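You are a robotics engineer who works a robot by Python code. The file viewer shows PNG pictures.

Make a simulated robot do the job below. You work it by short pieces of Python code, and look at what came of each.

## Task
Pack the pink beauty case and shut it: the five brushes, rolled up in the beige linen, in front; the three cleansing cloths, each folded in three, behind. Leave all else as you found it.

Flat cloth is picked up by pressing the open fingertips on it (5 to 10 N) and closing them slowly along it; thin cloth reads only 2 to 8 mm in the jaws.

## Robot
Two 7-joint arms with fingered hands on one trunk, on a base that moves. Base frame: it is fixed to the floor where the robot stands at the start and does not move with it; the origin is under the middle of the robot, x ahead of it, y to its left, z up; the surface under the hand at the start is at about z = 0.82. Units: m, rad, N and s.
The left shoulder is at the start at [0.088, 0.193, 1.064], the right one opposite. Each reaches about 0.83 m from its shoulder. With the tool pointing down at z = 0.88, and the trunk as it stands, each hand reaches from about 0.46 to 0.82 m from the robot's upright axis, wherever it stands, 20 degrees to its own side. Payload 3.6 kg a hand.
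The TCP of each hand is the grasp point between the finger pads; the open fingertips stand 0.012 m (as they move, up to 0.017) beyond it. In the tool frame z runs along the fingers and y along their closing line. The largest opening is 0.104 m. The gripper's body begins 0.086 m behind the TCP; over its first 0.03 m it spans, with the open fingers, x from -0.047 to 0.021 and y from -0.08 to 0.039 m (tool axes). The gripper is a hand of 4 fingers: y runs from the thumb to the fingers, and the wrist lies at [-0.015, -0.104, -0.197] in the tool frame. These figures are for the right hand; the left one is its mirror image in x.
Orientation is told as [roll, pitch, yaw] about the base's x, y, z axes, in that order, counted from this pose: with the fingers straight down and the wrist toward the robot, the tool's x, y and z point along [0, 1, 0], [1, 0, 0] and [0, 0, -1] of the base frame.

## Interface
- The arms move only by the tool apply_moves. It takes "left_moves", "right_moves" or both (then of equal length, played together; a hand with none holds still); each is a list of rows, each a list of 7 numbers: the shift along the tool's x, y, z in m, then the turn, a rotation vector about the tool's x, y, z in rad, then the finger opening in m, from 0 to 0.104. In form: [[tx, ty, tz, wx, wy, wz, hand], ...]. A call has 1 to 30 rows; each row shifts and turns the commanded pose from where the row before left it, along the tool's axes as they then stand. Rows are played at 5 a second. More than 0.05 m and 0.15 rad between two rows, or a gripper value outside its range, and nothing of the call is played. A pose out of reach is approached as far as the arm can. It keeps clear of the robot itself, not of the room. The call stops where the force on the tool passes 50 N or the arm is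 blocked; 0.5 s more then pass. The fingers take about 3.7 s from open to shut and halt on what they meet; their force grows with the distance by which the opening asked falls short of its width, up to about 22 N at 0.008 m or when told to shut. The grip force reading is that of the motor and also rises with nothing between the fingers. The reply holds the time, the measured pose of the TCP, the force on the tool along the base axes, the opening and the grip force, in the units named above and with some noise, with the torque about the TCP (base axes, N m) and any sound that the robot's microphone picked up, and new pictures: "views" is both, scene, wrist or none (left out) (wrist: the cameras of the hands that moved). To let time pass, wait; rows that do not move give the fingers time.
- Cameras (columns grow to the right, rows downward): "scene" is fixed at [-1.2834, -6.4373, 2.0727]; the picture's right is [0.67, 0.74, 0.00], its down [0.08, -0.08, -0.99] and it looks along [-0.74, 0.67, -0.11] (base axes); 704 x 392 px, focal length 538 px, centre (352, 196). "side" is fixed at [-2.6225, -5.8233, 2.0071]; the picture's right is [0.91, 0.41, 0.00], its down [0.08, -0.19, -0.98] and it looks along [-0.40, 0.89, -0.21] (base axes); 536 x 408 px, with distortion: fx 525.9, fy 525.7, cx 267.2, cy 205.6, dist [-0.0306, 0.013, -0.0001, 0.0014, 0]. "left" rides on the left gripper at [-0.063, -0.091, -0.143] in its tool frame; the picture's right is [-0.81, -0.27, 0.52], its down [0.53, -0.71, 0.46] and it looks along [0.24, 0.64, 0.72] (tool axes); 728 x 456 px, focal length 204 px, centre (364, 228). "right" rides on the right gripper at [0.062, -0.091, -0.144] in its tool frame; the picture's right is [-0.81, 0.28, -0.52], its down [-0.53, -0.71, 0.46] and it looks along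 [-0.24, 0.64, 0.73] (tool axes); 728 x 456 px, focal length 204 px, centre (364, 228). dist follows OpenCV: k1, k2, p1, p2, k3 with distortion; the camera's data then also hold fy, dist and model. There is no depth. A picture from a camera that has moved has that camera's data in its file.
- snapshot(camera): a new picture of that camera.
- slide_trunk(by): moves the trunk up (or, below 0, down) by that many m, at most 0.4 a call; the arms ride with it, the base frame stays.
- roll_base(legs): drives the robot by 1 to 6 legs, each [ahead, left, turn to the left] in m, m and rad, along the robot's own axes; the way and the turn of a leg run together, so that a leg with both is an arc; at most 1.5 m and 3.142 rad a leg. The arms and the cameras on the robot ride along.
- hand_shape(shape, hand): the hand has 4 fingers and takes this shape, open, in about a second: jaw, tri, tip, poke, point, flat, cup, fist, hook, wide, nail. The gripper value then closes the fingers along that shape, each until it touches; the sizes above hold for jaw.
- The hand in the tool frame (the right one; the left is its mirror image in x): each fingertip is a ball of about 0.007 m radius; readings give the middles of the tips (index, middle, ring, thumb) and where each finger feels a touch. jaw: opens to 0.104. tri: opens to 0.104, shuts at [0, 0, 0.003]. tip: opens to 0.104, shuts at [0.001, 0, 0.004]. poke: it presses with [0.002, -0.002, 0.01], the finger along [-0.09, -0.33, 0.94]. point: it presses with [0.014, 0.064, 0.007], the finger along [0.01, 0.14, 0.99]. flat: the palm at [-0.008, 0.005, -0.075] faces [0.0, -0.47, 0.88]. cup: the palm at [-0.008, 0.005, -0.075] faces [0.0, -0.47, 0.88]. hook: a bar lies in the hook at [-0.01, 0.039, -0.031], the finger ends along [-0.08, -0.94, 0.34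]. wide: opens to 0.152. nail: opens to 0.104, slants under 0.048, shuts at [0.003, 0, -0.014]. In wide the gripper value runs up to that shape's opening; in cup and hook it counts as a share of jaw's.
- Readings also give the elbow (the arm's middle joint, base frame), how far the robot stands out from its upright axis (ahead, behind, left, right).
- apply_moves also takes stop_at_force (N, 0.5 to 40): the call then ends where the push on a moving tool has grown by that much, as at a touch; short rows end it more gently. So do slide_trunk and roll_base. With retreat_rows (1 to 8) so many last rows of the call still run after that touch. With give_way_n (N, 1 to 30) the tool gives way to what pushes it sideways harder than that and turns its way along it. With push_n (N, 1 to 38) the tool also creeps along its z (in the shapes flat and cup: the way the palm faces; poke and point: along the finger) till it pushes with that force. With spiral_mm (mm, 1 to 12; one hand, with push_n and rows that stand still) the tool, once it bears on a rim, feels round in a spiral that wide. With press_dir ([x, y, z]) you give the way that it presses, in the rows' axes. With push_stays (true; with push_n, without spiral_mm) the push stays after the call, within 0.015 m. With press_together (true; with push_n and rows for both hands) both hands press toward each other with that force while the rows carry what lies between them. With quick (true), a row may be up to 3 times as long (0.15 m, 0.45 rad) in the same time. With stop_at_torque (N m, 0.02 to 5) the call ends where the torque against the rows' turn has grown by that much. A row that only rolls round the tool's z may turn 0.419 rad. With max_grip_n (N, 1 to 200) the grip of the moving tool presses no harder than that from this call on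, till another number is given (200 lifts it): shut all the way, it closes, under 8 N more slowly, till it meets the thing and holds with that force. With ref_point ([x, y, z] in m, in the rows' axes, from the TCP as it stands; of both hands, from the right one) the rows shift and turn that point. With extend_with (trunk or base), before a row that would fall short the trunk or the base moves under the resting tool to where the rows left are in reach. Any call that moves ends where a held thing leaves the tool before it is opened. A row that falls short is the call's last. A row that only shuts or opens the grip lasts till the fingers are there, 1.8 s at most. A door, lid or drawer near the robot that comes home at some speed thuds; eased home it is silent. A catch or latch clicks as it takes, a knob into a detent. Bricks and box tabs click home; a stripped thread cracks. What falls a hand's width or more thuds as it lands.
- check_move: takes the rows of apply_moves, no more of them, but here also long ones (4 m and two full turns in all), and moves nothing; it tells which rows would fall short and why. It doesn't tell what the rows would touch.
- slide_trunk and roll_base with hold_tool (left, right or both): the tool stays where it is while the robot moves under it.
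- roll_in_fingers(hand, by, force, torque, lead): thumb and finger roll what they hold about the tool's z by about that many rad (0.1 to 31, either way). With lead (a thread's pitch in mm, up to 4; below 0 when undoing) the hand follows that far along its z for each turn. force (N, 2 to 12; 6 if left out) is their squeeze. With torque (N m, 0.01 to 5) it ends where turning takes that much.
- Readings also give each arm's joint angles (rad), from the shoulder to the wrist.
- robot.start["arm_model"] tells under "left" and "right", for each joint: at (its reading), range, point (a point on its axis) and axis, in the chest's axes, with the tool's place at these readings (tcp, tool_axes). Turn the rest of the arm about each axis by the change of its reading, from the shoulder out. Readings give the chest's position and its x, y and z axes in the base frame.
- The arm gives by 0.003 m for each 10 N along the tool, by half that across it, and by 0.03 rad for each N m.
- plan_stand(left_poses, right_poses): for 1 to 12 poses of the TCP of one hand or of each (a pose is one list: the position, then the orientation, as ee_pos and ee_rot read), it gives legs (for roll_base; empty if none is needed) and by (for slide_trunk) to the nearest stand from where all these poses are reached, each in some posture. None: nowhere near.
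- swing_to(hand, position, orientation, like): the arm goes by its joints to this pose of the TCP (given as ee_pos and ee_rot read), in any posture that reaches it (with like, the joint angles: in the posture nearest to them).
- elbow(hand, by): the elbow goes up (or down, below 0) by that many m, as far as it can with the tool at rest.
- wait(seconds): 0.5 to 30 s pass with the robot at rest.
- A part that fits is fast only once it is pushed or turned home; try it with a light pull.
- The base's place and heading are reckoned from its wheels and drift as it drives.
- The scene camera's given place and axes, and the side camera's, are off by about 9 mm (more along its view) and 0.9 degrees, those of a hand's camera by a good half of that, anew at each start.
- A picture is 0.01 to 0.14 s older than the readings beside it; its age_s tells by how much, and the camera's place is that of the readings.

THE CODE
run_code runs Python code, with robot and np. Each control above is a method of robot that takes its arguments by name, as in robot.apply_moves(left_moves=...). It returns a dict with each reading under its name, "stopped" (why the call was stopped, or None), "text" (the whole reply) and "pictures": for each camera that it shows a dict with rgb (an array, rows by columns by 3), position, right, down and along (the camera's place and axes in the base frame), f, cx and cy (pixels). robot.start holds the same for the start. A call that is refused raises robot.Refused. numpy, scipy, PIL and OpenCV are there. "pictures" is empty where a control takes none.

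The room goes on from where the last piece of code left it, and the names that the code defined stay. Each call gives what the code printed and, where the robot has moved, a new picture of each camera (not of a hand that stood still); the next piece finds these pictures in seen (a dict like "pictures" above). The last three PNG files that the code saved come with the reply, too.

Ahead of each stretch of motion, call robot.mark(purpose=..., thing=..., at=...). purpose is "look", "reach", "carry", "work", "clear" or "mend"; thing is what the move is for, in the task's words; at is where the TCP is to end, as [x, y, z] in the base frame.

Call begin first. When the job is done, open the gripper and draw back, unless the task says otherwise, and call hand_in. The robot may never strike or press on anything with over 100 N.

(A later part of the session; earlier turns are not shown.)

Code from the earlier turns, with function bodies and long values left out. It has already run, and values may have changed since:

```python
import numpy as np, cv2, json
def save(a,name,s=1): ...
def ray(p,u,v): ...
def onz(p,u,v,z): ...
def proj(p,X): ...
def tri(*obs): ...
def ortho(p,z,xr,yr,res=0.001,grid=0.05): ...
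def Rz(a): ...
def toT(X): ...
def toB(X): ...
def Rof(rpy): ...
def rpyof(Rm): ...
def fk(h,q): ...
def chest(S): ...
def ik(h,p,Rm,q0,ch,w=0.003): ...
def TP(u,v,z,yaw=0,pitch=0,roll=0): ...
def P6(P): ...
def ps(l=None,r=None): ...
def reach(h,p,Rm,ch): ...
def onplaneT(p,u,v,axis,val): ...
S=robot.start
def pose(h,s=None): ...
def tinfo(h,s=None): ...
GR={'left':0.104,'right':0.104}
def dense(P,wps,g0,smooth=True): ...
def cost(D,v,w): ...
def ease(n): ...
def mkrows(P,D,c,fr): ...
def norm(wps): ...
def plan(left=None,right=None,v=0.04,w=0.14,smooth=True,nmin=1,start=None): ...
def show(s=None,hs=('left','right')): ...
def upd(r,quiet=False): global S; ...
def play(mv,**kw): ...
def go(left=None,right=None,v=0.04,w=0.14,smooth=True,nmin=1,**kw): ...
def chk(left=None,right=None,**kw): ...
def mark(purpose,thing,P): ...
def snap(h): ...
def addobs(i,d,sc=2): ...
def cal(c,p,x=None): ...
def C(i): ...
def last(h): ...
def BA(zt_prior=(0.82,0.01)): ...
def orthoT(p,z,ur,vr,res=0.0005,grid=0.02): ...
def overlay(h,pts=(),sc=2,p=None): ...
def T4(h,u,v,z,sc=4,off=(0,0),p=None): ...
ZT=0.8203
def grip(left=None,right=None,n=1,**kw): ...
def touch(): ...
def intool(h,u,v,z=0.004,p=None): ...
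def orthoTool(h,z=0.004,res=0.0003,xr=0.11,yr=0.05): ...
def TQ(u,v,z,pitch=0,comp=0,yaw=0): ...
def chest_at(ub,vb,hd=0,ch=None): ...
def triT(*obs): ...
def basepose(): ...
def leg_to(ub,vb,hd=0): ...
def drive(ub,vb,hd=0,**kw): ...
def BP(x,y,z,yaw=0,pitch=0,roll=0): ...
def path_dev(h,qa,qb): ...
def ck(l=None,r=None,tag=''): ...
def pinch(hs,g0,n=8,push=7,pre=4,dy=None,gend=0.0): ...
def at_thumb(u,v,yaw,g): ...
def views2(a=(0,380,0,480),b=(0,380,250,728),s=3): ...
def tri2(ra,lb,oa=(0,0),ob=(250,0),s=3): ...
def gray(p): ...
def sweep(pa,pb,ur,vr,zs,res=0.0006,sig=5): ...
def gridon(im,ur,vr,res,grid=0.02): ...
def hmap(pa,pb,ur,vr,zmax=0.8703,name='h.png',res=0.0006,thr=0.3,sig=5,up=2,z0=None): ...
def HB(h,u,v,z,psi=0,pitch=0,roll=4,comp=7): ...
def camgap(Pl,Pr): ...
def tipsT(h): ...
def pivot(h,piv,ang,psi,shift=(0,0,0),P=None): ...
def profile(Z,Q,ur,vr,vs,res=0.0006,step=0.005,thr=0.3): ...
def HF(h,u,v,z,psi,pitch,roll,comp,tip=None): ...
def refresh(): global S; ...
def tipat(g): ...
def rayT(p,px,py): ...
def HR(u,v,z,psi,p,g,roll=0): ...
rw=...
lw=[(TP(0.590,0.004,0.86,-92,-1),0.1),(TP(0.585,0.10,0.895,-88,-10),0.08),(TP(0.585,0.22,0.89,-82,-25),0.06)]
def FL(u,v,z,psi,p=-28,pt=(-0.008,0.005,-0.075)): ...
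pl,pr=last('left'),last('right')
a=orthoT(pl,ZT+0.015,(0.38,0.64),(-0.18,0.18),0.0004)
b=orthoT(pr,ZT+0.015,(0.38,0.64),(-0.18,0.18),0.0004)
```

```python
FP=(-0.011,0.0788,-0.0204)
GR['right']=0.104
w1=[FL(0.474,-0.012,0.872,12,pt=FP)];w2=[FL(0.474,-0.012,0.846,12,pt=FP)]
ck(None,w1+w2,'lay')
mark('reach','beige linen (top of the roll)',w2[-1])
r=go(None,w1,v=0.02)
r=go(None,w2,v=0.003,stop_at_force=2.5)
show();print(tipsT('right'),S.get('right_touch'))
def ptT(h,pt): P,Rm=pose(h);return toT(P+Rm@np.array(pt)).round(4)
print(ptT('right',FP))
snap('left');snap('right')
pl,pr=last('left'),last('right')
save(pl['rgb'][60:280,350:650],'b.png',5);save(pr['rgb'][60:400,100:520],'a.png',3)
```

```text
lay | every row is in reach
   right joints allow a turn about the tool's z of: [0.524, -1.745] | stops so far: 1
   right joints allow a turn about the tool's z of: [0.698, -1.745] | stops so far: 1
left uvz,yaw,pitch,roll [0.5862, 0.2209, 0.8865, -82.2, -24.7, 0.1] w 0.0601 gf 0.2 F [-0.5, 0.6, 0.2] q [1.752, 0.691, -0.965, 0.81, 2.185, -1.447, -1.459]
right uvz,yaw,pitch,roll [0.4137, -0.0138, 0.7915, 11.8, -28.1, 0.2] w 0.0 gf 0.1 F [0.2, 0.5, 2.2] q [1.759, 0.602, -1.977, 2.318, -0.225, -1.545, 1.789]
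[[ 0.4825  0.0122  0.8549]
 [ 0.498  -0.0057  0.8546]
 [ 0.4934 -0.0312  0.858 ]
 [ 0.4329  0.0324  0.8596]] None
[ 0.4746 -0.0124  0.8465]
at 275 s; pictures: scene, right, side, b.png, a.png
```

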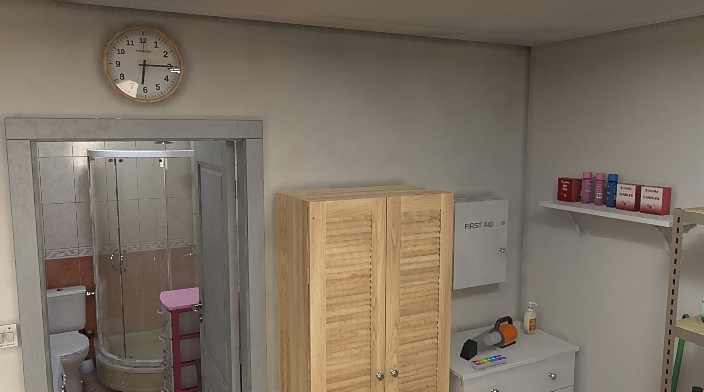

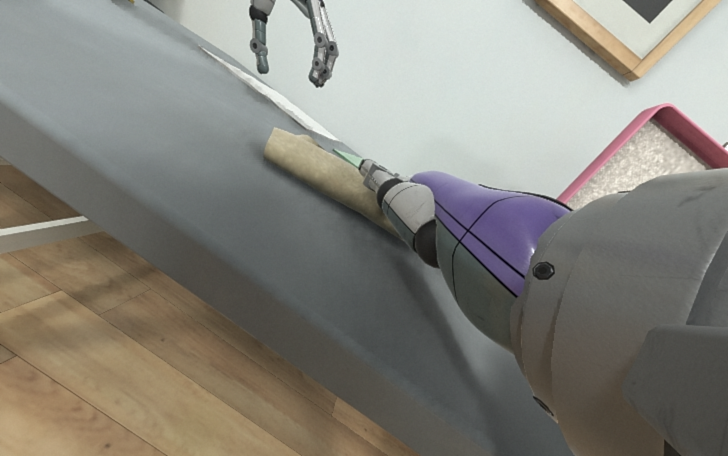

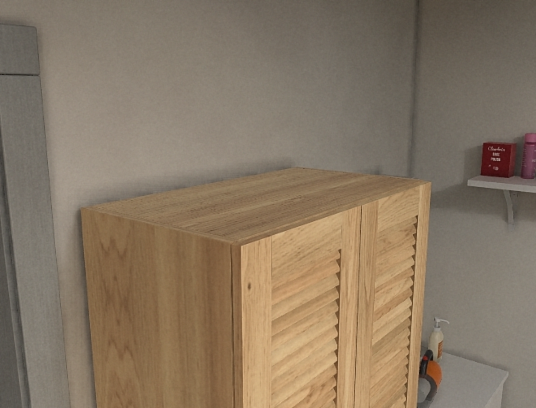

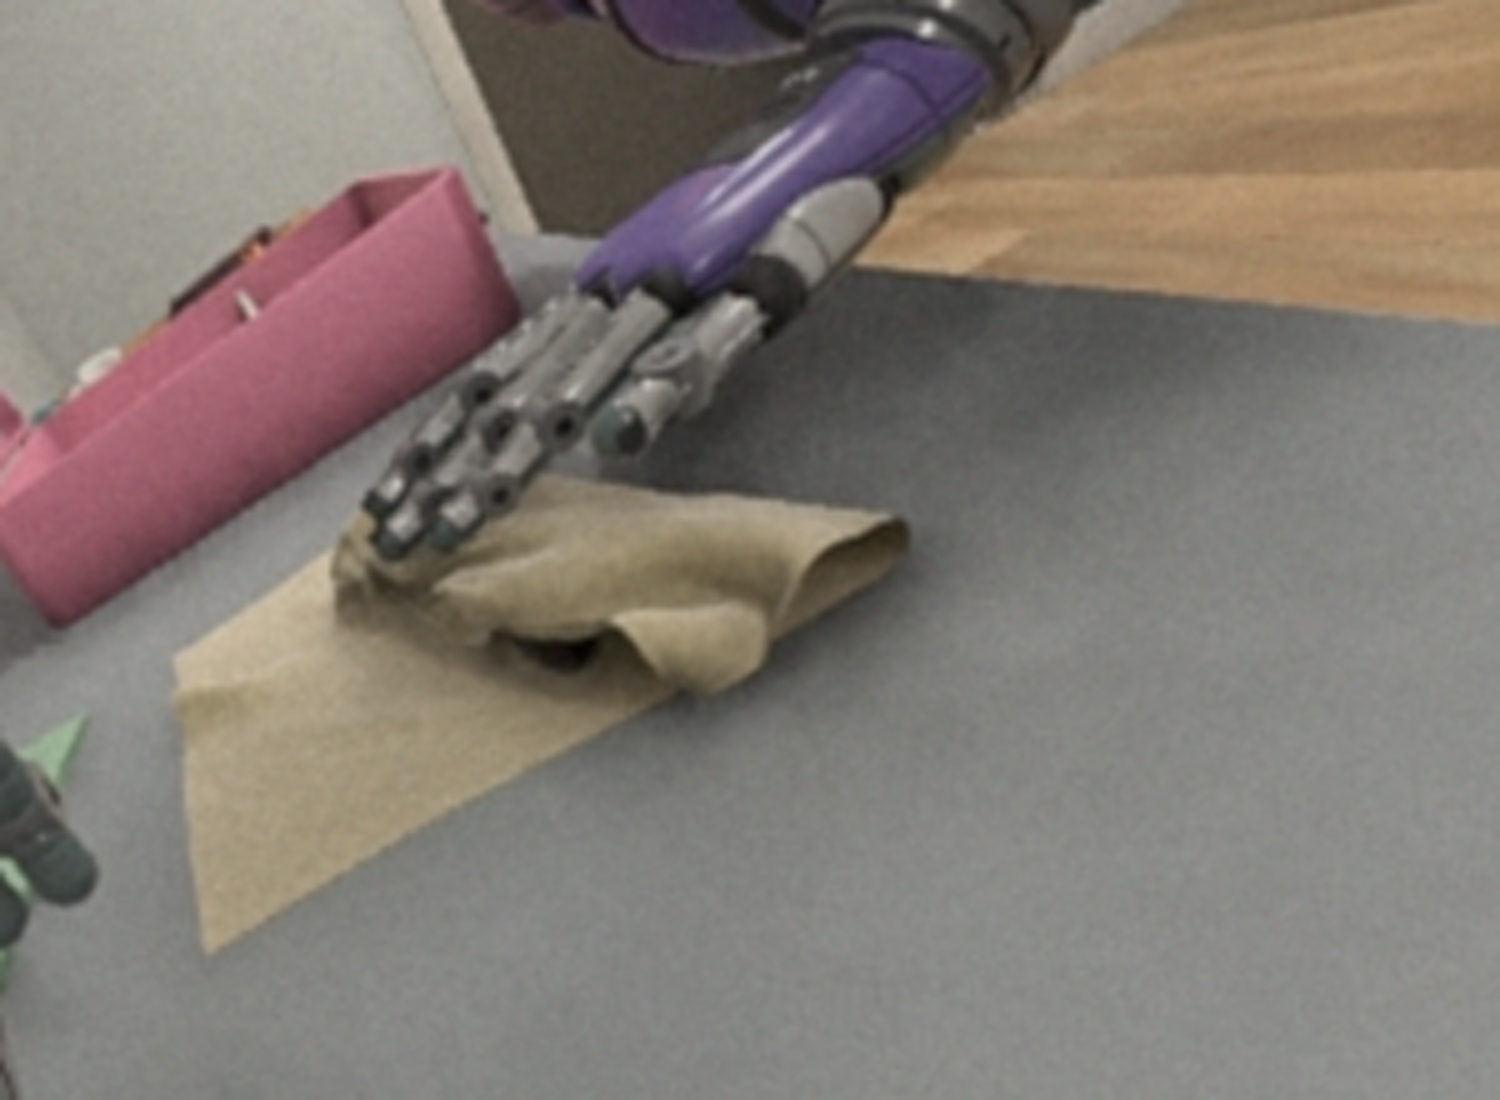

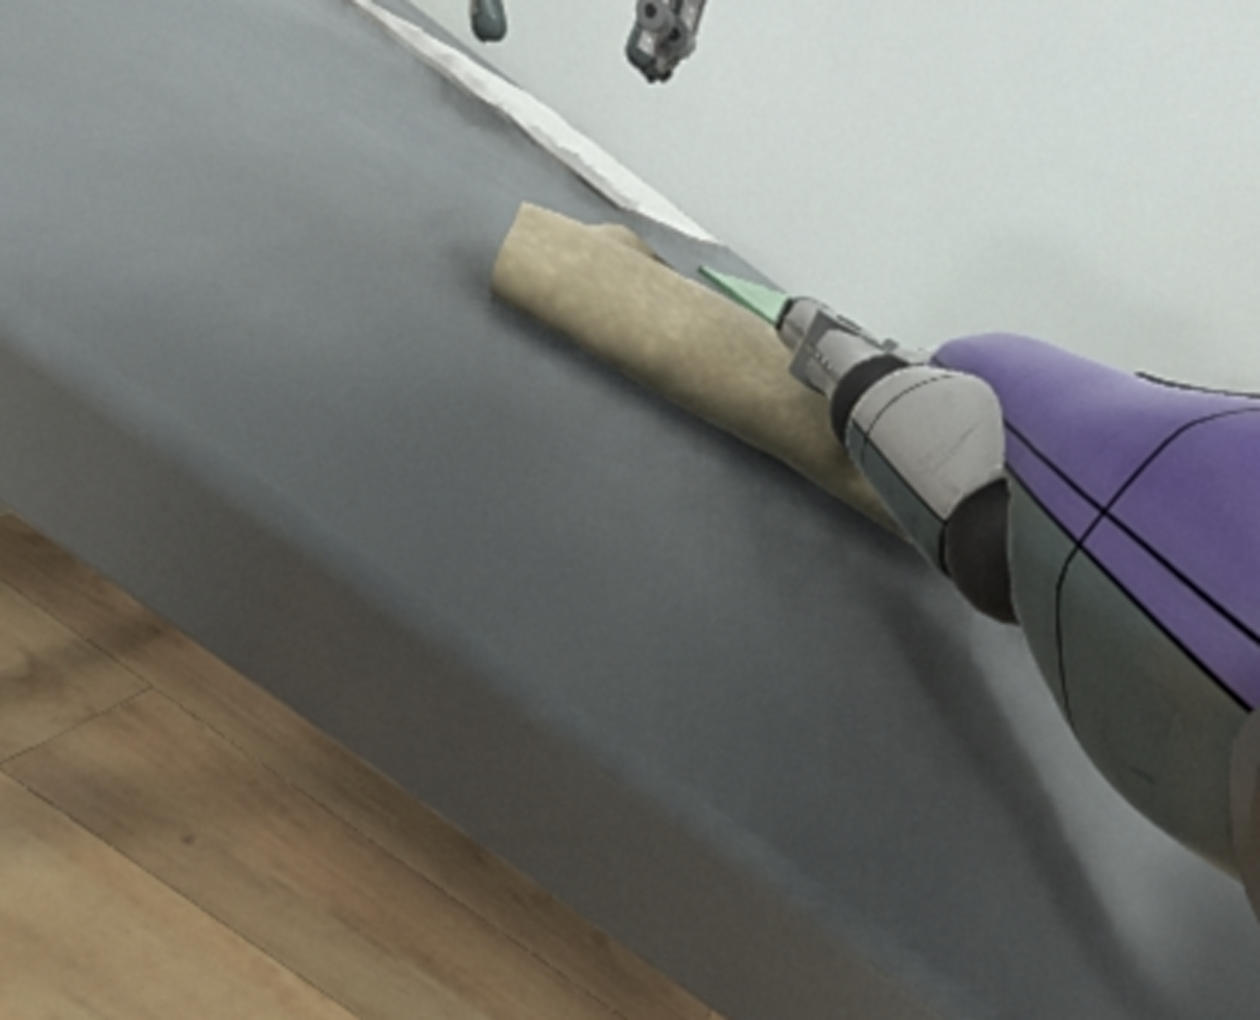

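```python
w=[FL(0.474+0.09,-0.012+0.09*np.tan(np.radians(10)),0.8465,8,pt=FP)]
mark('work','beige linen (roll up the brushes)',w[-1])
r=go(None,w,v=0.005,push_n=3)
show();print(tipsT('right'),S.get('right_touch'));print(ptT('right',FP))
snap('left');snap('right')
pl,pr=last('left'),last('right')
save(pl['rgb'][60:280,320:620],'b.png',5);save(pr['rgb'][60:400,100:520],'a.png',3)
```

```text
right joints allow a turn about the tool's z of: [1.047, -6.109] | stops so far: 1
left uvz,yaw,pitch,roll [0.5862, 0.2209, 0.8865, -82.2, -24.7, 0.1] w 0.0601 gf 0.0 F [-0.8, 0.5, 0.1] q [1.752, 0.691, -0.965, 0.81, 2.185, -1.447, -1.459]
right uvz,yaw,pitch,roll [0.5027, 0.0068, 0.7822, 8.4, -28.1, 0.0] w 0.0 gf 0.0 F [-0.3, 0.4, 0.5] q [1.763, 0.501, -1.841, 2.0, -0.099, -1.367, 1.752]
[[ 0.5728  0.0281  0.8441]
 [ 0.5866  0.0089  0.8441]
 [ 0.5811 -0.0152  0.8489]
 [ 0.5246  0.052   0.8502]] None
[0.5635 0.0046 0.8373]
at 280 s; pictures: scene, right, side, b.png, a.png
```

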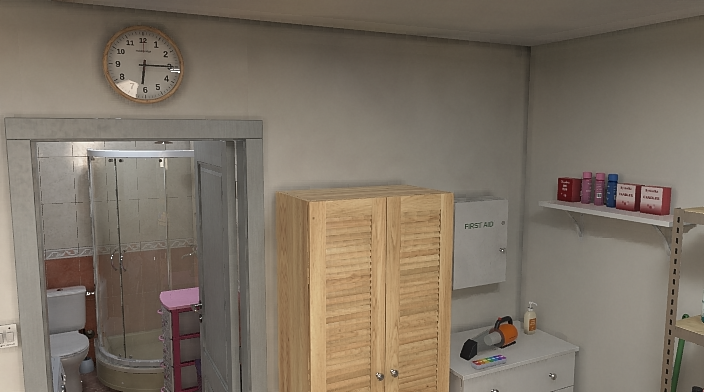

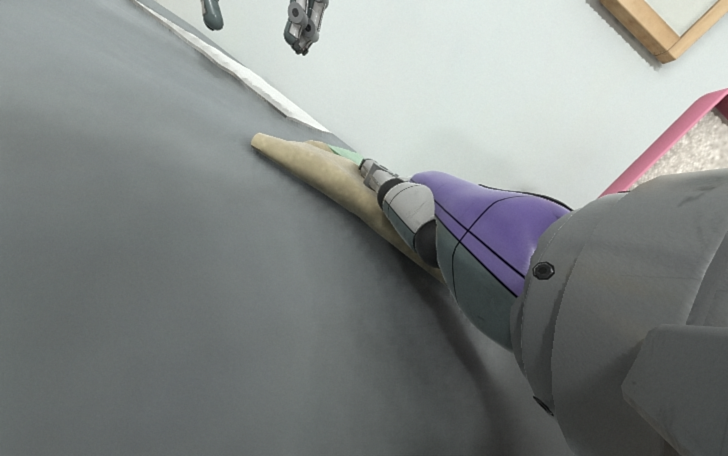

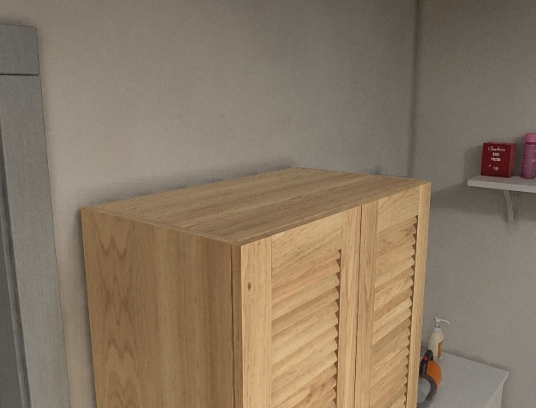

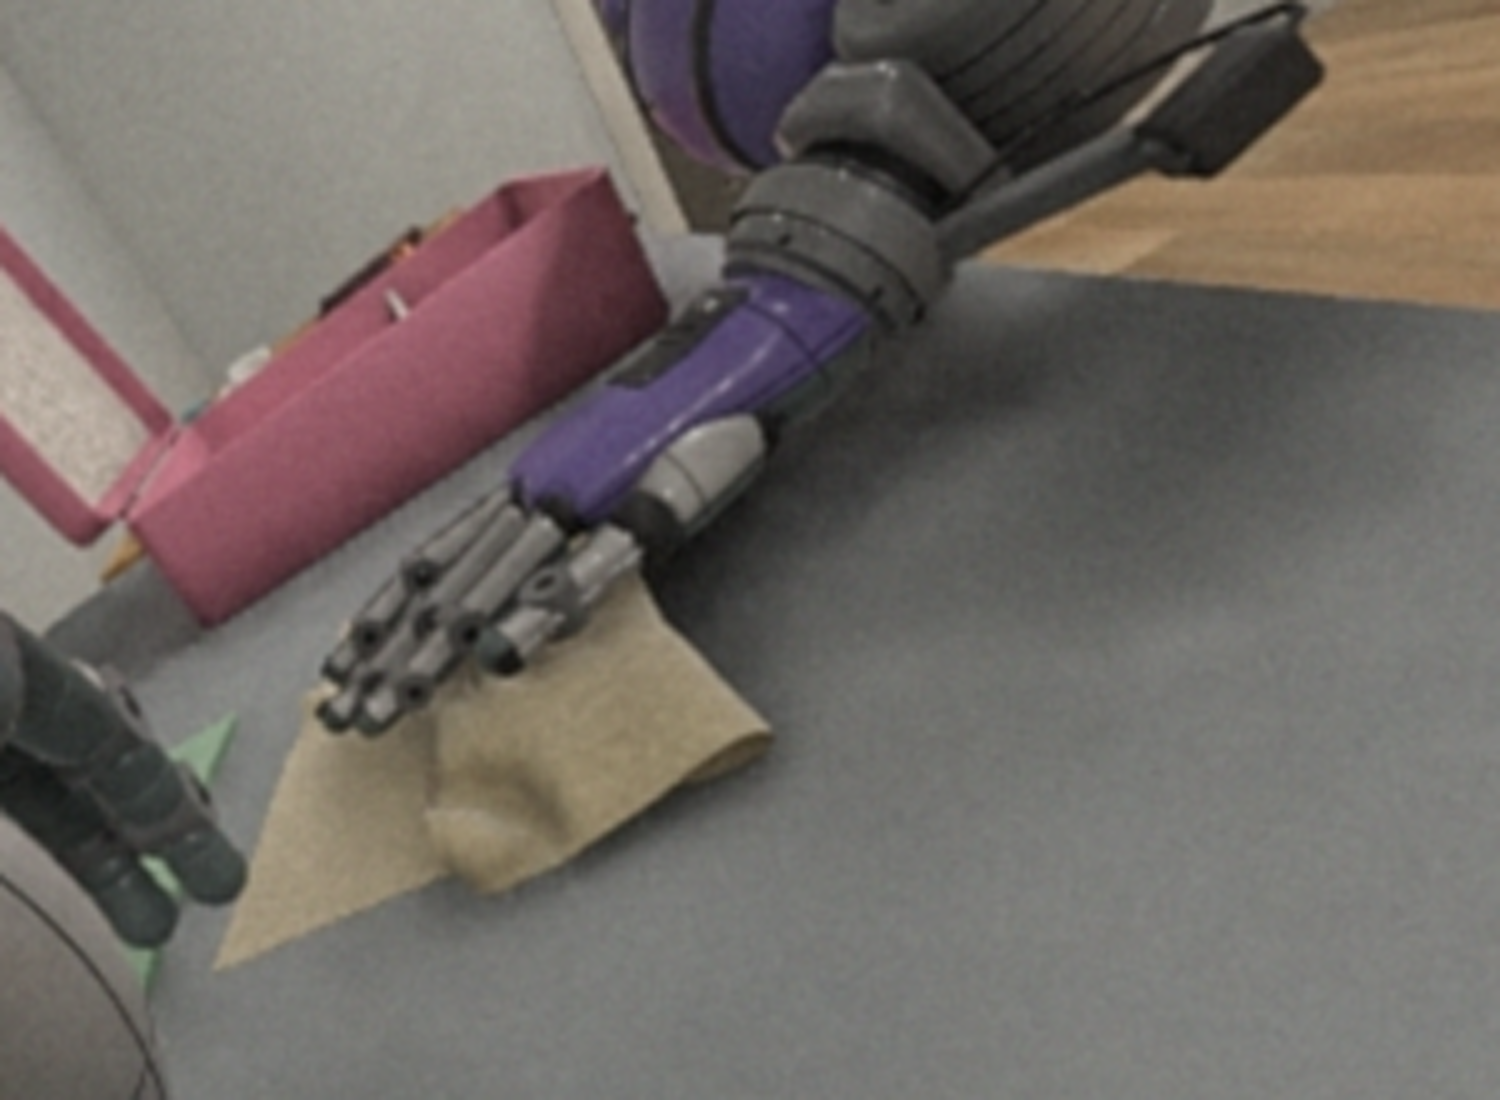

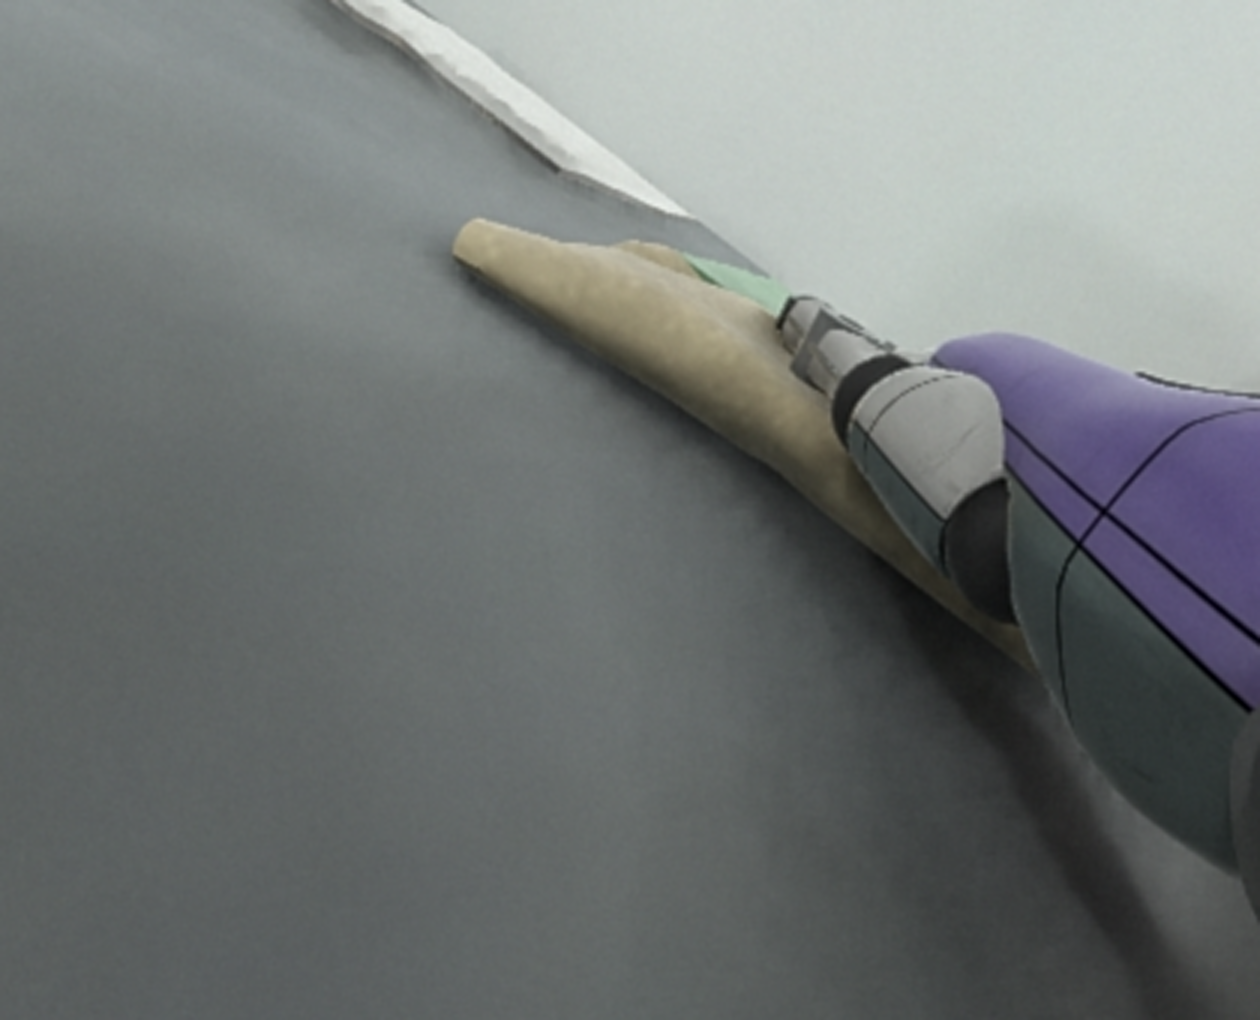

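```python
a=orthoT(pl,ZT+0.003,(0.42,0.70),(-0.18,0.18),0.0004);b=orthoT(pl,ZT+0.015,(0.42,0.70),(-0.18,0.18),0.0004)
save(np.hstack([a,b]),'c.png')
```

```text
at 280 s; pictures: c.png
```

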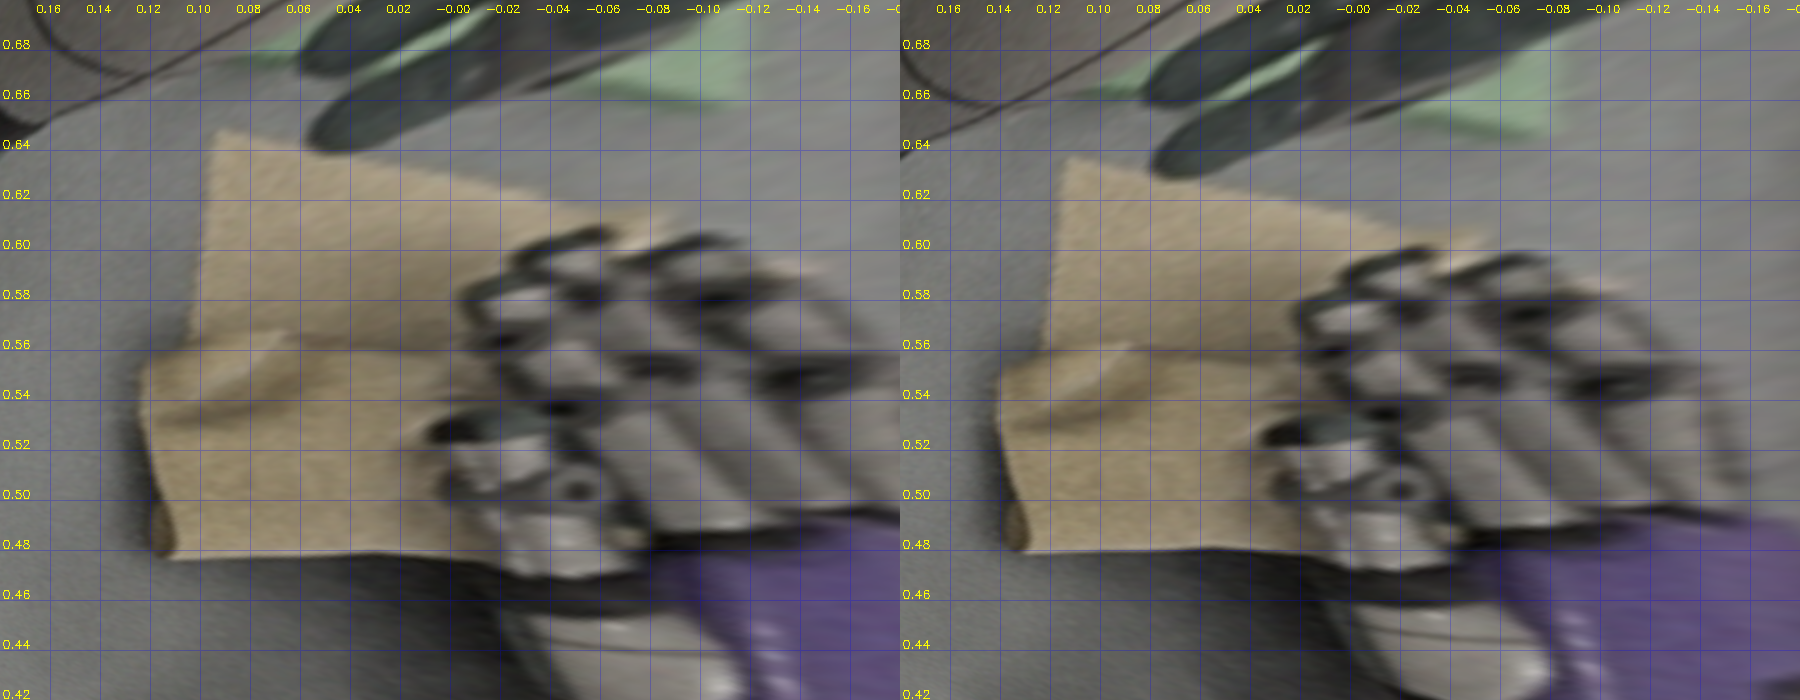

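```python
p0=toT(pose('right')[0])
w=[TP(p0[0],p0[1],p0[2]+0.035,8,-28),TP(0.49,-0.06,0.875,4,-14),TP(0.48,-0.10,0.905,2,-2)]
ck(None,w,'up')
mark('mend','beige linen',w[-1])
r=go(None,w,v=0.03)
r=upd(robot.hand_shape(shape='jaw',hand='right'));GR['right']=0.104
show()
snap('left');snap('right')
pl,pr=last('left'),last('right')
save(pl['rgb'][130:280,340:520],'b.png',8);save(pr['rgb'][60:400,60:480],'a.png',3)
a=orthoT(pl,ZT+0.012,(0.42,0.70),(-0.18,0.18),0.0004);b=orthoT(pr,ZT+0.012,(0.42,0.70),(-0.18,0.18),0.0004)
save(np.hstack([a,b]),'c.png')
```

```text
up | every row is in reach
   right joints allow a turn about the tool's z of: [1.92, -3.84] | stops so far: 1
   stops so far: 1
left uvz,yaw,pitch,roll [0.5862, 0.2209, 0.8865, -82.2, -24.7, 0.1] w 0.0601 gf 0.0 F [-1.0, 0.5, -0.2] q [1.752, 0.693, -0.965, 0.812, 2.185, -1.447, -1.457]
right uvz,yaw,pitch,roll [0.4802, -0.0996, 0.9051, 1.8, -1.9, -0.2] w 0.0963 gf 0.0 F [0.3, 0.3, -0.1] q [2.103, 0.808, -1.548, 2.159, 0.888, -1.424, 1.361]
at 283 s; pictures: scene, right, side, b.png, a.png, c.png
```

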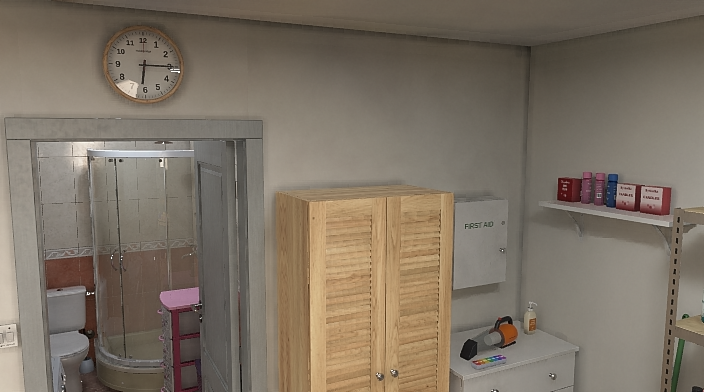

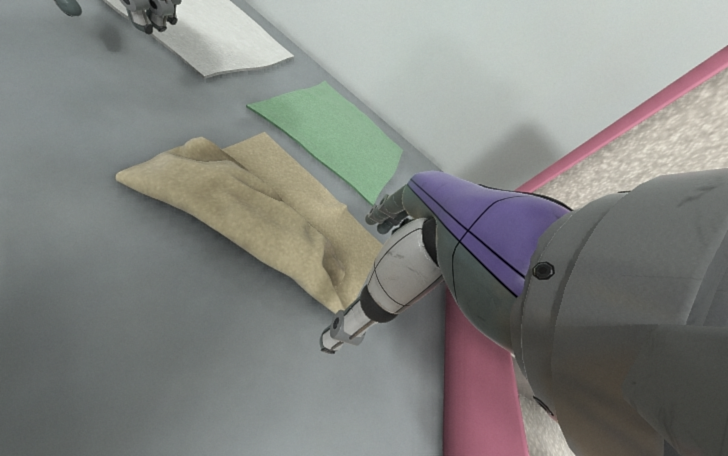

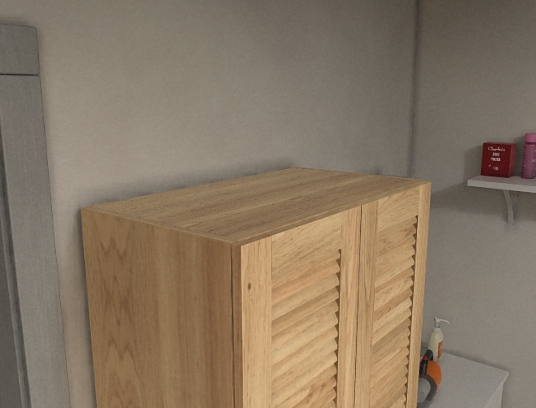

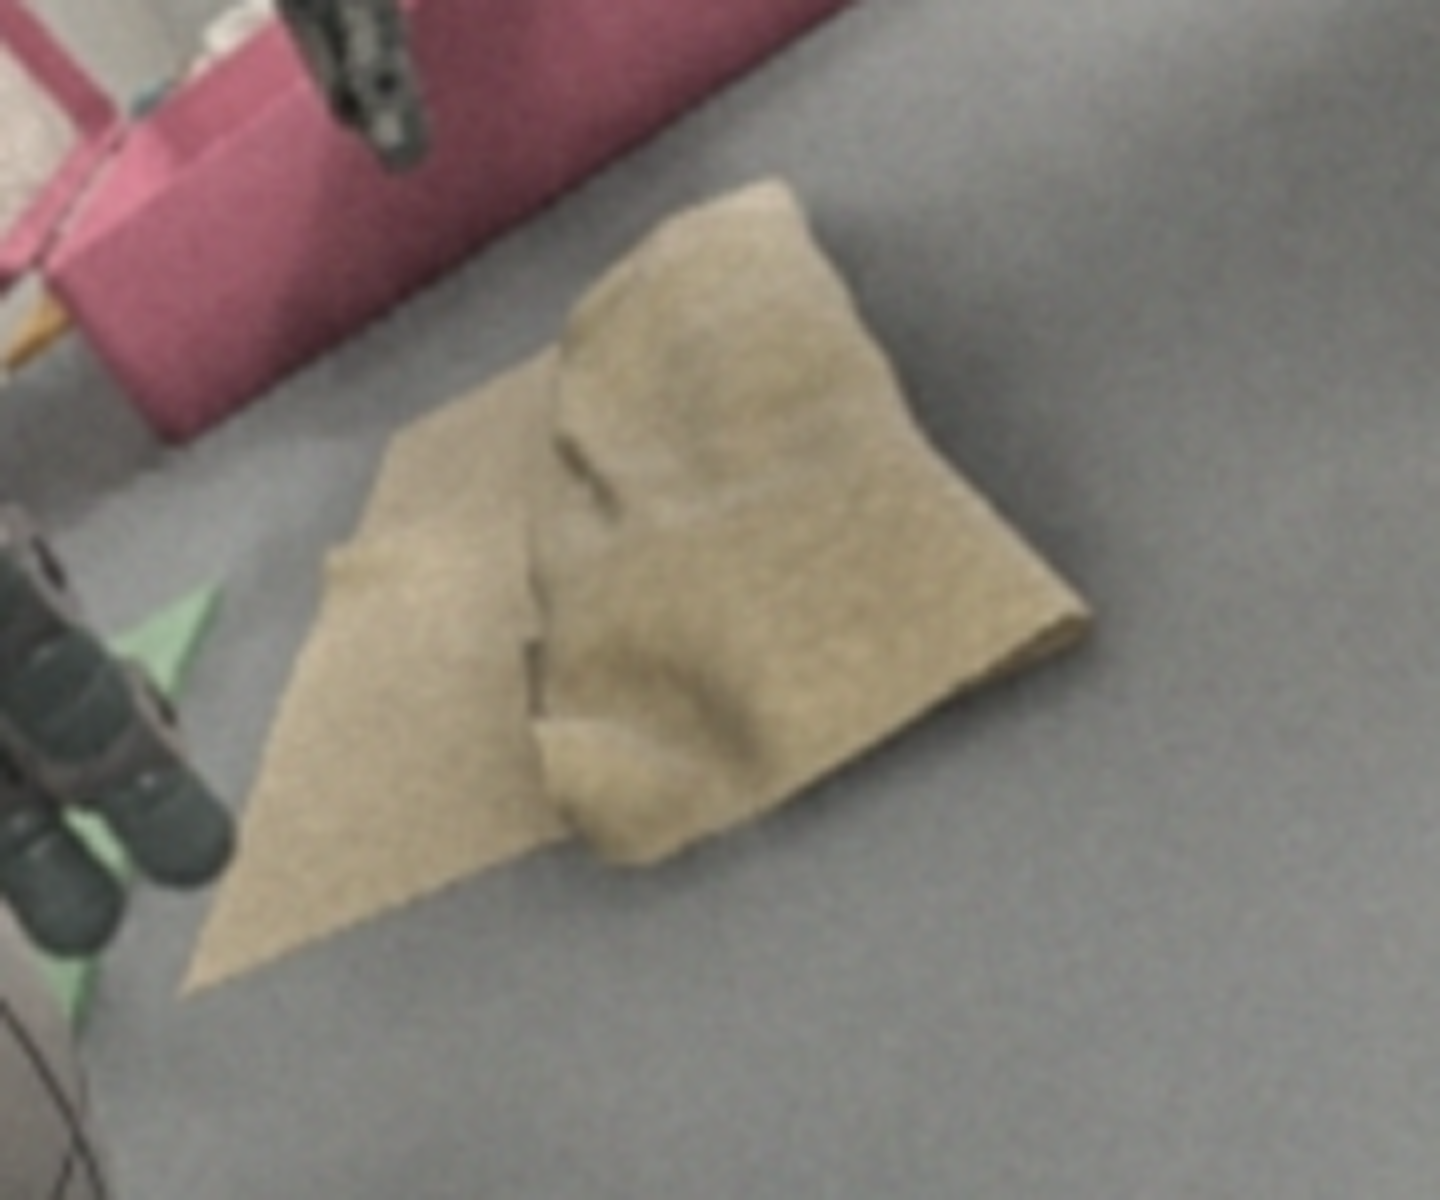

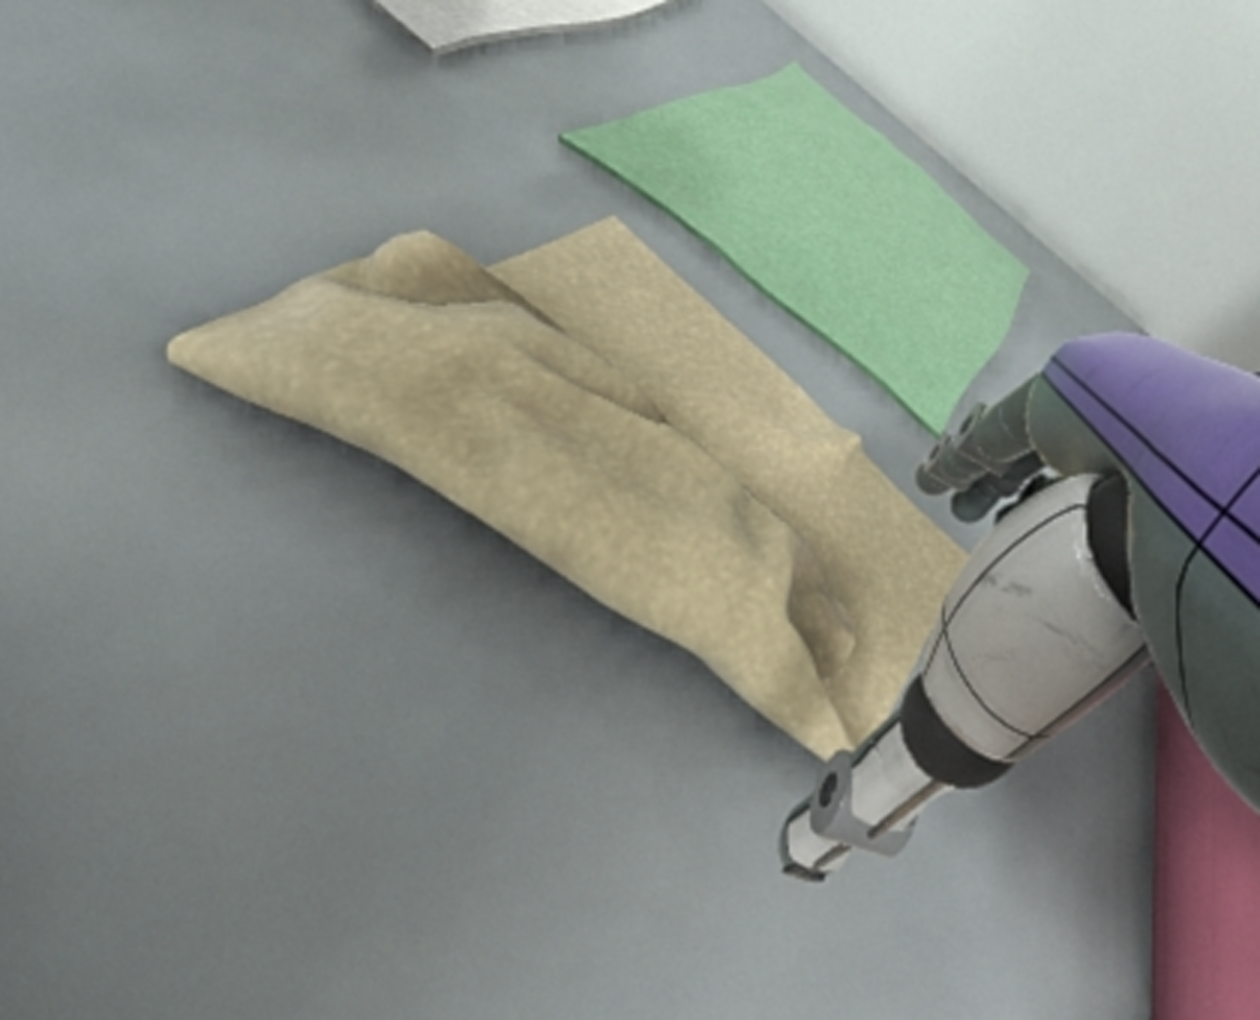

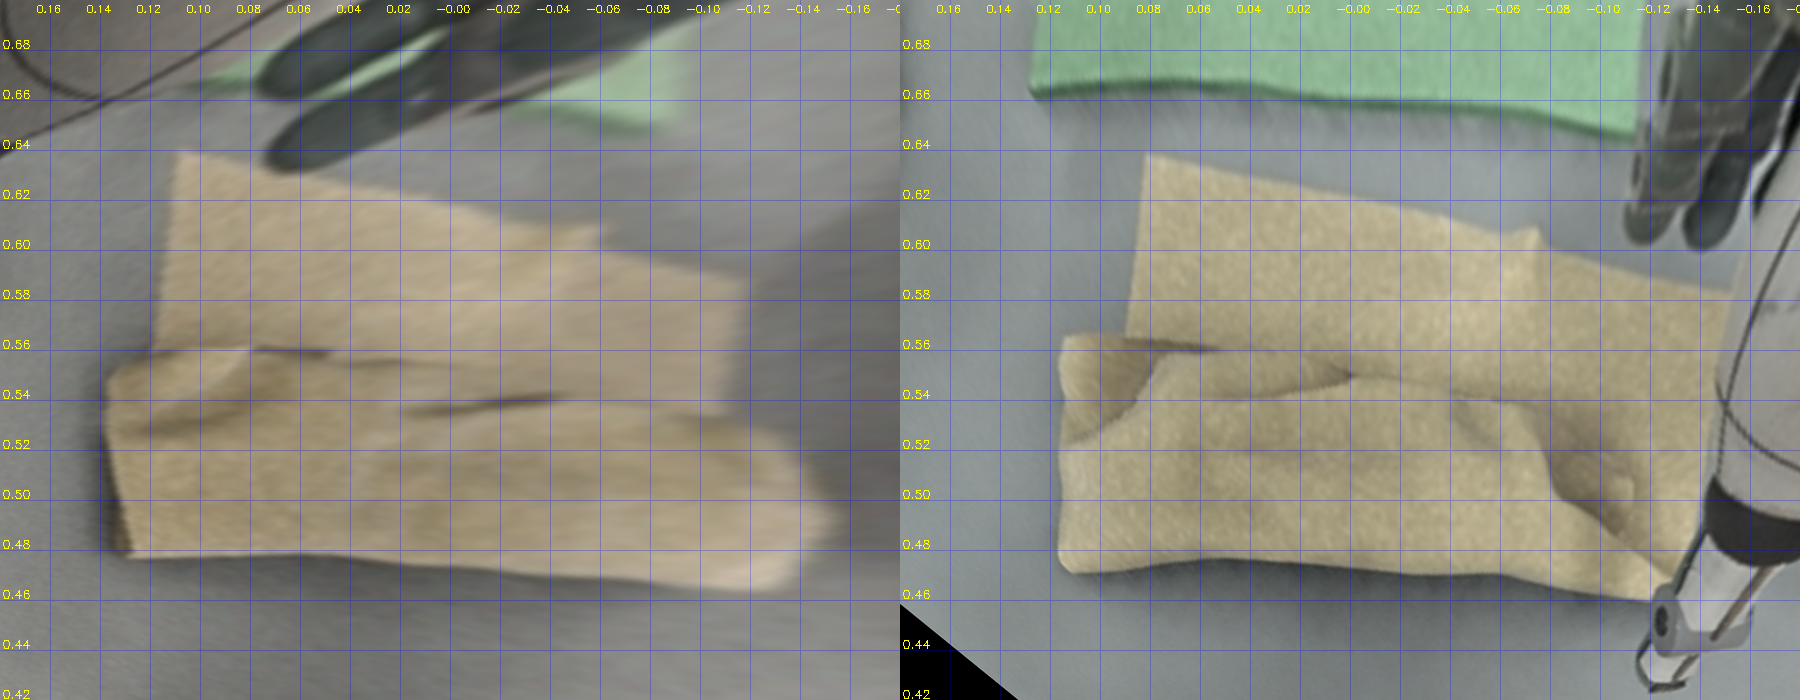

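```python
a=orthoT(pl,ZT+0.002,(0.50,0.68),(-0.18,0.14),0.0003);b=orthoT(pr,ZT+0.002,(0.50,0.68),(-0.18,0.14),0.0003)
save(np.vstack([a,b]),'c.png')
print(basepose())
for yl in(-60,-70,-80):
    ck([TP(0.62,0.055,0.87,yl,-1),TP(0.62,0.055,0.832,yl,-1)],None,'L%d'%yl)
ck(None,[TP(0.578,-0.112,0.87,70,-1),TP(0.578,-0.112,0.832,75,-1)],'R')
```

```text
(np.float64(-0.03872890549400177), np.float64(0.007261671931220735), np.float64(-0.026085791453734932))
L-60 | every row is in reach
L-70 | every row is in reach
L-80 | every row is in reach
R | every row is in reach
at 283 s; pictures: scene, side, c.png
```

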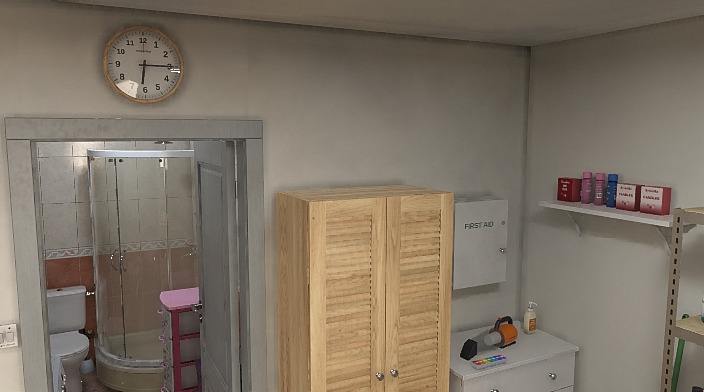

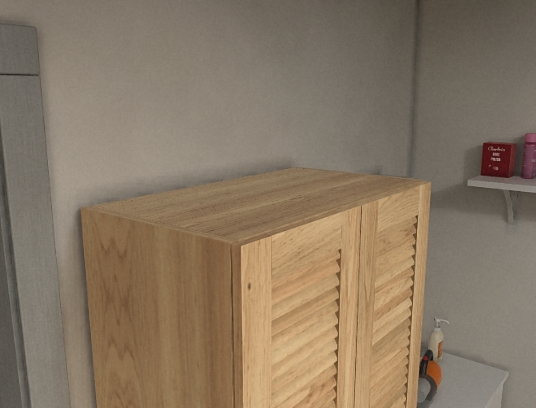

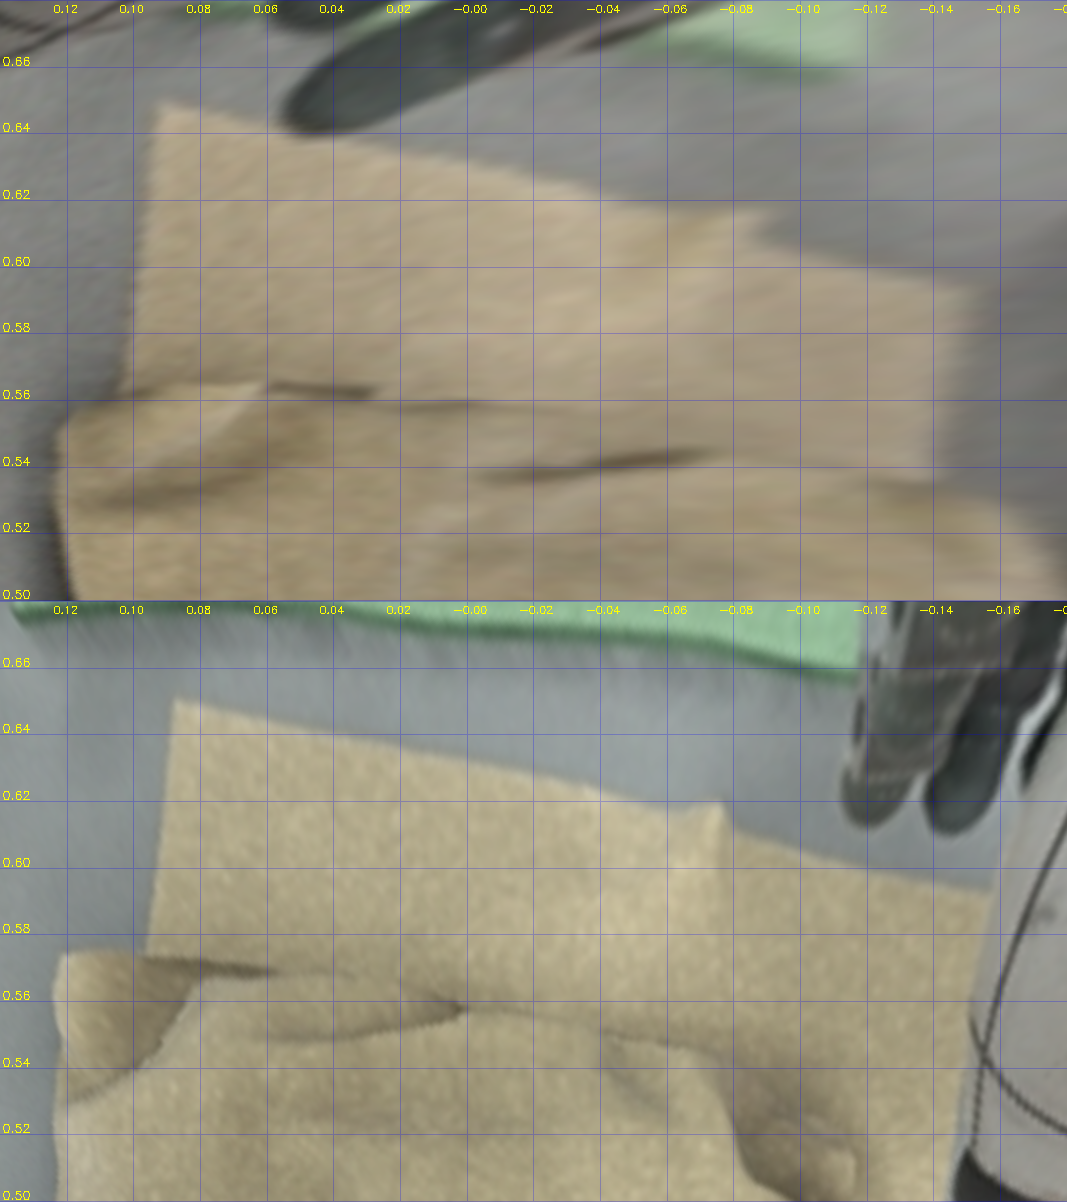

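```python
PL=TP(0.619,0.055,0.8355,-92,-1.2);PR=TP(0.5785,-0.1117,0.8355,78,-1.2)
lw=[(TP(0.612,0.10,0.872,-89,-8),0.05),(TP(0.619,0.057,0.852,-92,-2),0.048),(PL,0.048)]
rw=[(TP(0.55,-0.112,0.895,50,-2),0.07),(TP(0.577,-0.112,0.862,76,-1.2),0.05),(PR,0.048)]
ck(lw,rw,'corners')
e1=np.array([np.cos(np.radians(-12)),np.sin(np.radians(-12))])
def TL(s,h,roll=0): return TP(0.618+s*e1[0],0.036+s*e1[1],ZT+h,-92,-1,roll)
def TR(s,h,roll=0): return TP(0.5825+s*e1[0],-0.093+s*e1[1],ZT+h,78,-1,roll)
pth=[(-0.02,0.05),(-0.07,0.08),(-0.12,0.13),(-0.19,0.09),(-0.21,0.02)]
ck(lw+[TL(*p) for p in pth],rw+[TR(*p) for p in pth],'wrap')
```

```text
corners | every row is in reach
wrap | every row is in reach
at 283 s; pictures: scene, side
```

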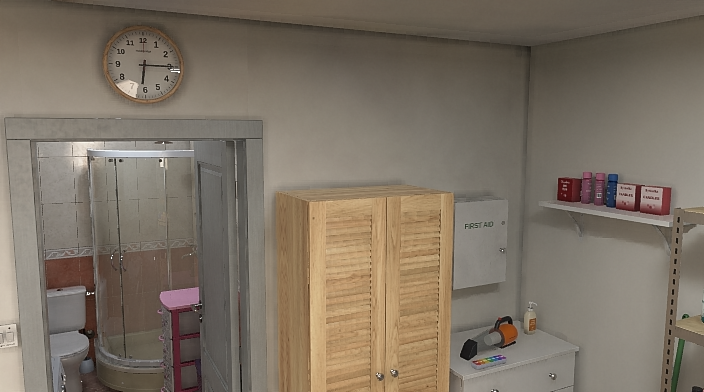

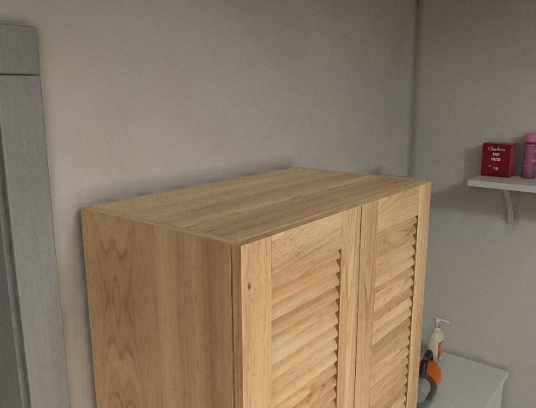

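```python
mark('reach','beige linen (corners of its tail)',PL)
r=go(lw,rw,v=0.03,w=0.13,max_grip_n=14,views='wrist')
show();print(tipsT('left'),tipsT('right'))
views2(a=(100,456,150,520),b=(100,456,220,600))
```

```text
left joints allow a turn about the tool's z of: [0.0, -2.967] | right joints allow a turn about the tool's z of: [3.316, -0.524] | stops so far: 1
left uvz,yaw,pitch,roll [0.6186, 0.0545, 0.8352, -92.1, -1.2, 0.2] w 0.0488 gf 0.0 F [-0.8, 0.4, -0.1] q [1.937, 0.134, -1.182, 0.429, 1.817, -1.398, -1.41]
right uvz,yaw,pitch,roll [0.5777, -0.1116, 0.8347, 77.8, -1.4, 0.2] w 0.0452 gf 0.1 F [0.4, 0.0, 0.2] q [1.908, 0.611, -1.4, 1.157, 1.923, -1.107, -0.969]
[[0.611  0.0236 0.832 ]
 [0.6278 0.0235 0.8318]
 [0.6445 0.0217 0.8358]
 [0.6198 0.0857 0.8308]] [[ 0.5775 -0.0834  0.8327]
 [ 0.5951 -0.0847  0.8327]
 [ 0.6111 -0.0856  0.8342]
 [ 0.5717 -0.139   0.8311]]
at 286 s; pictures: scene, right, left, side, a.png, b.png
```

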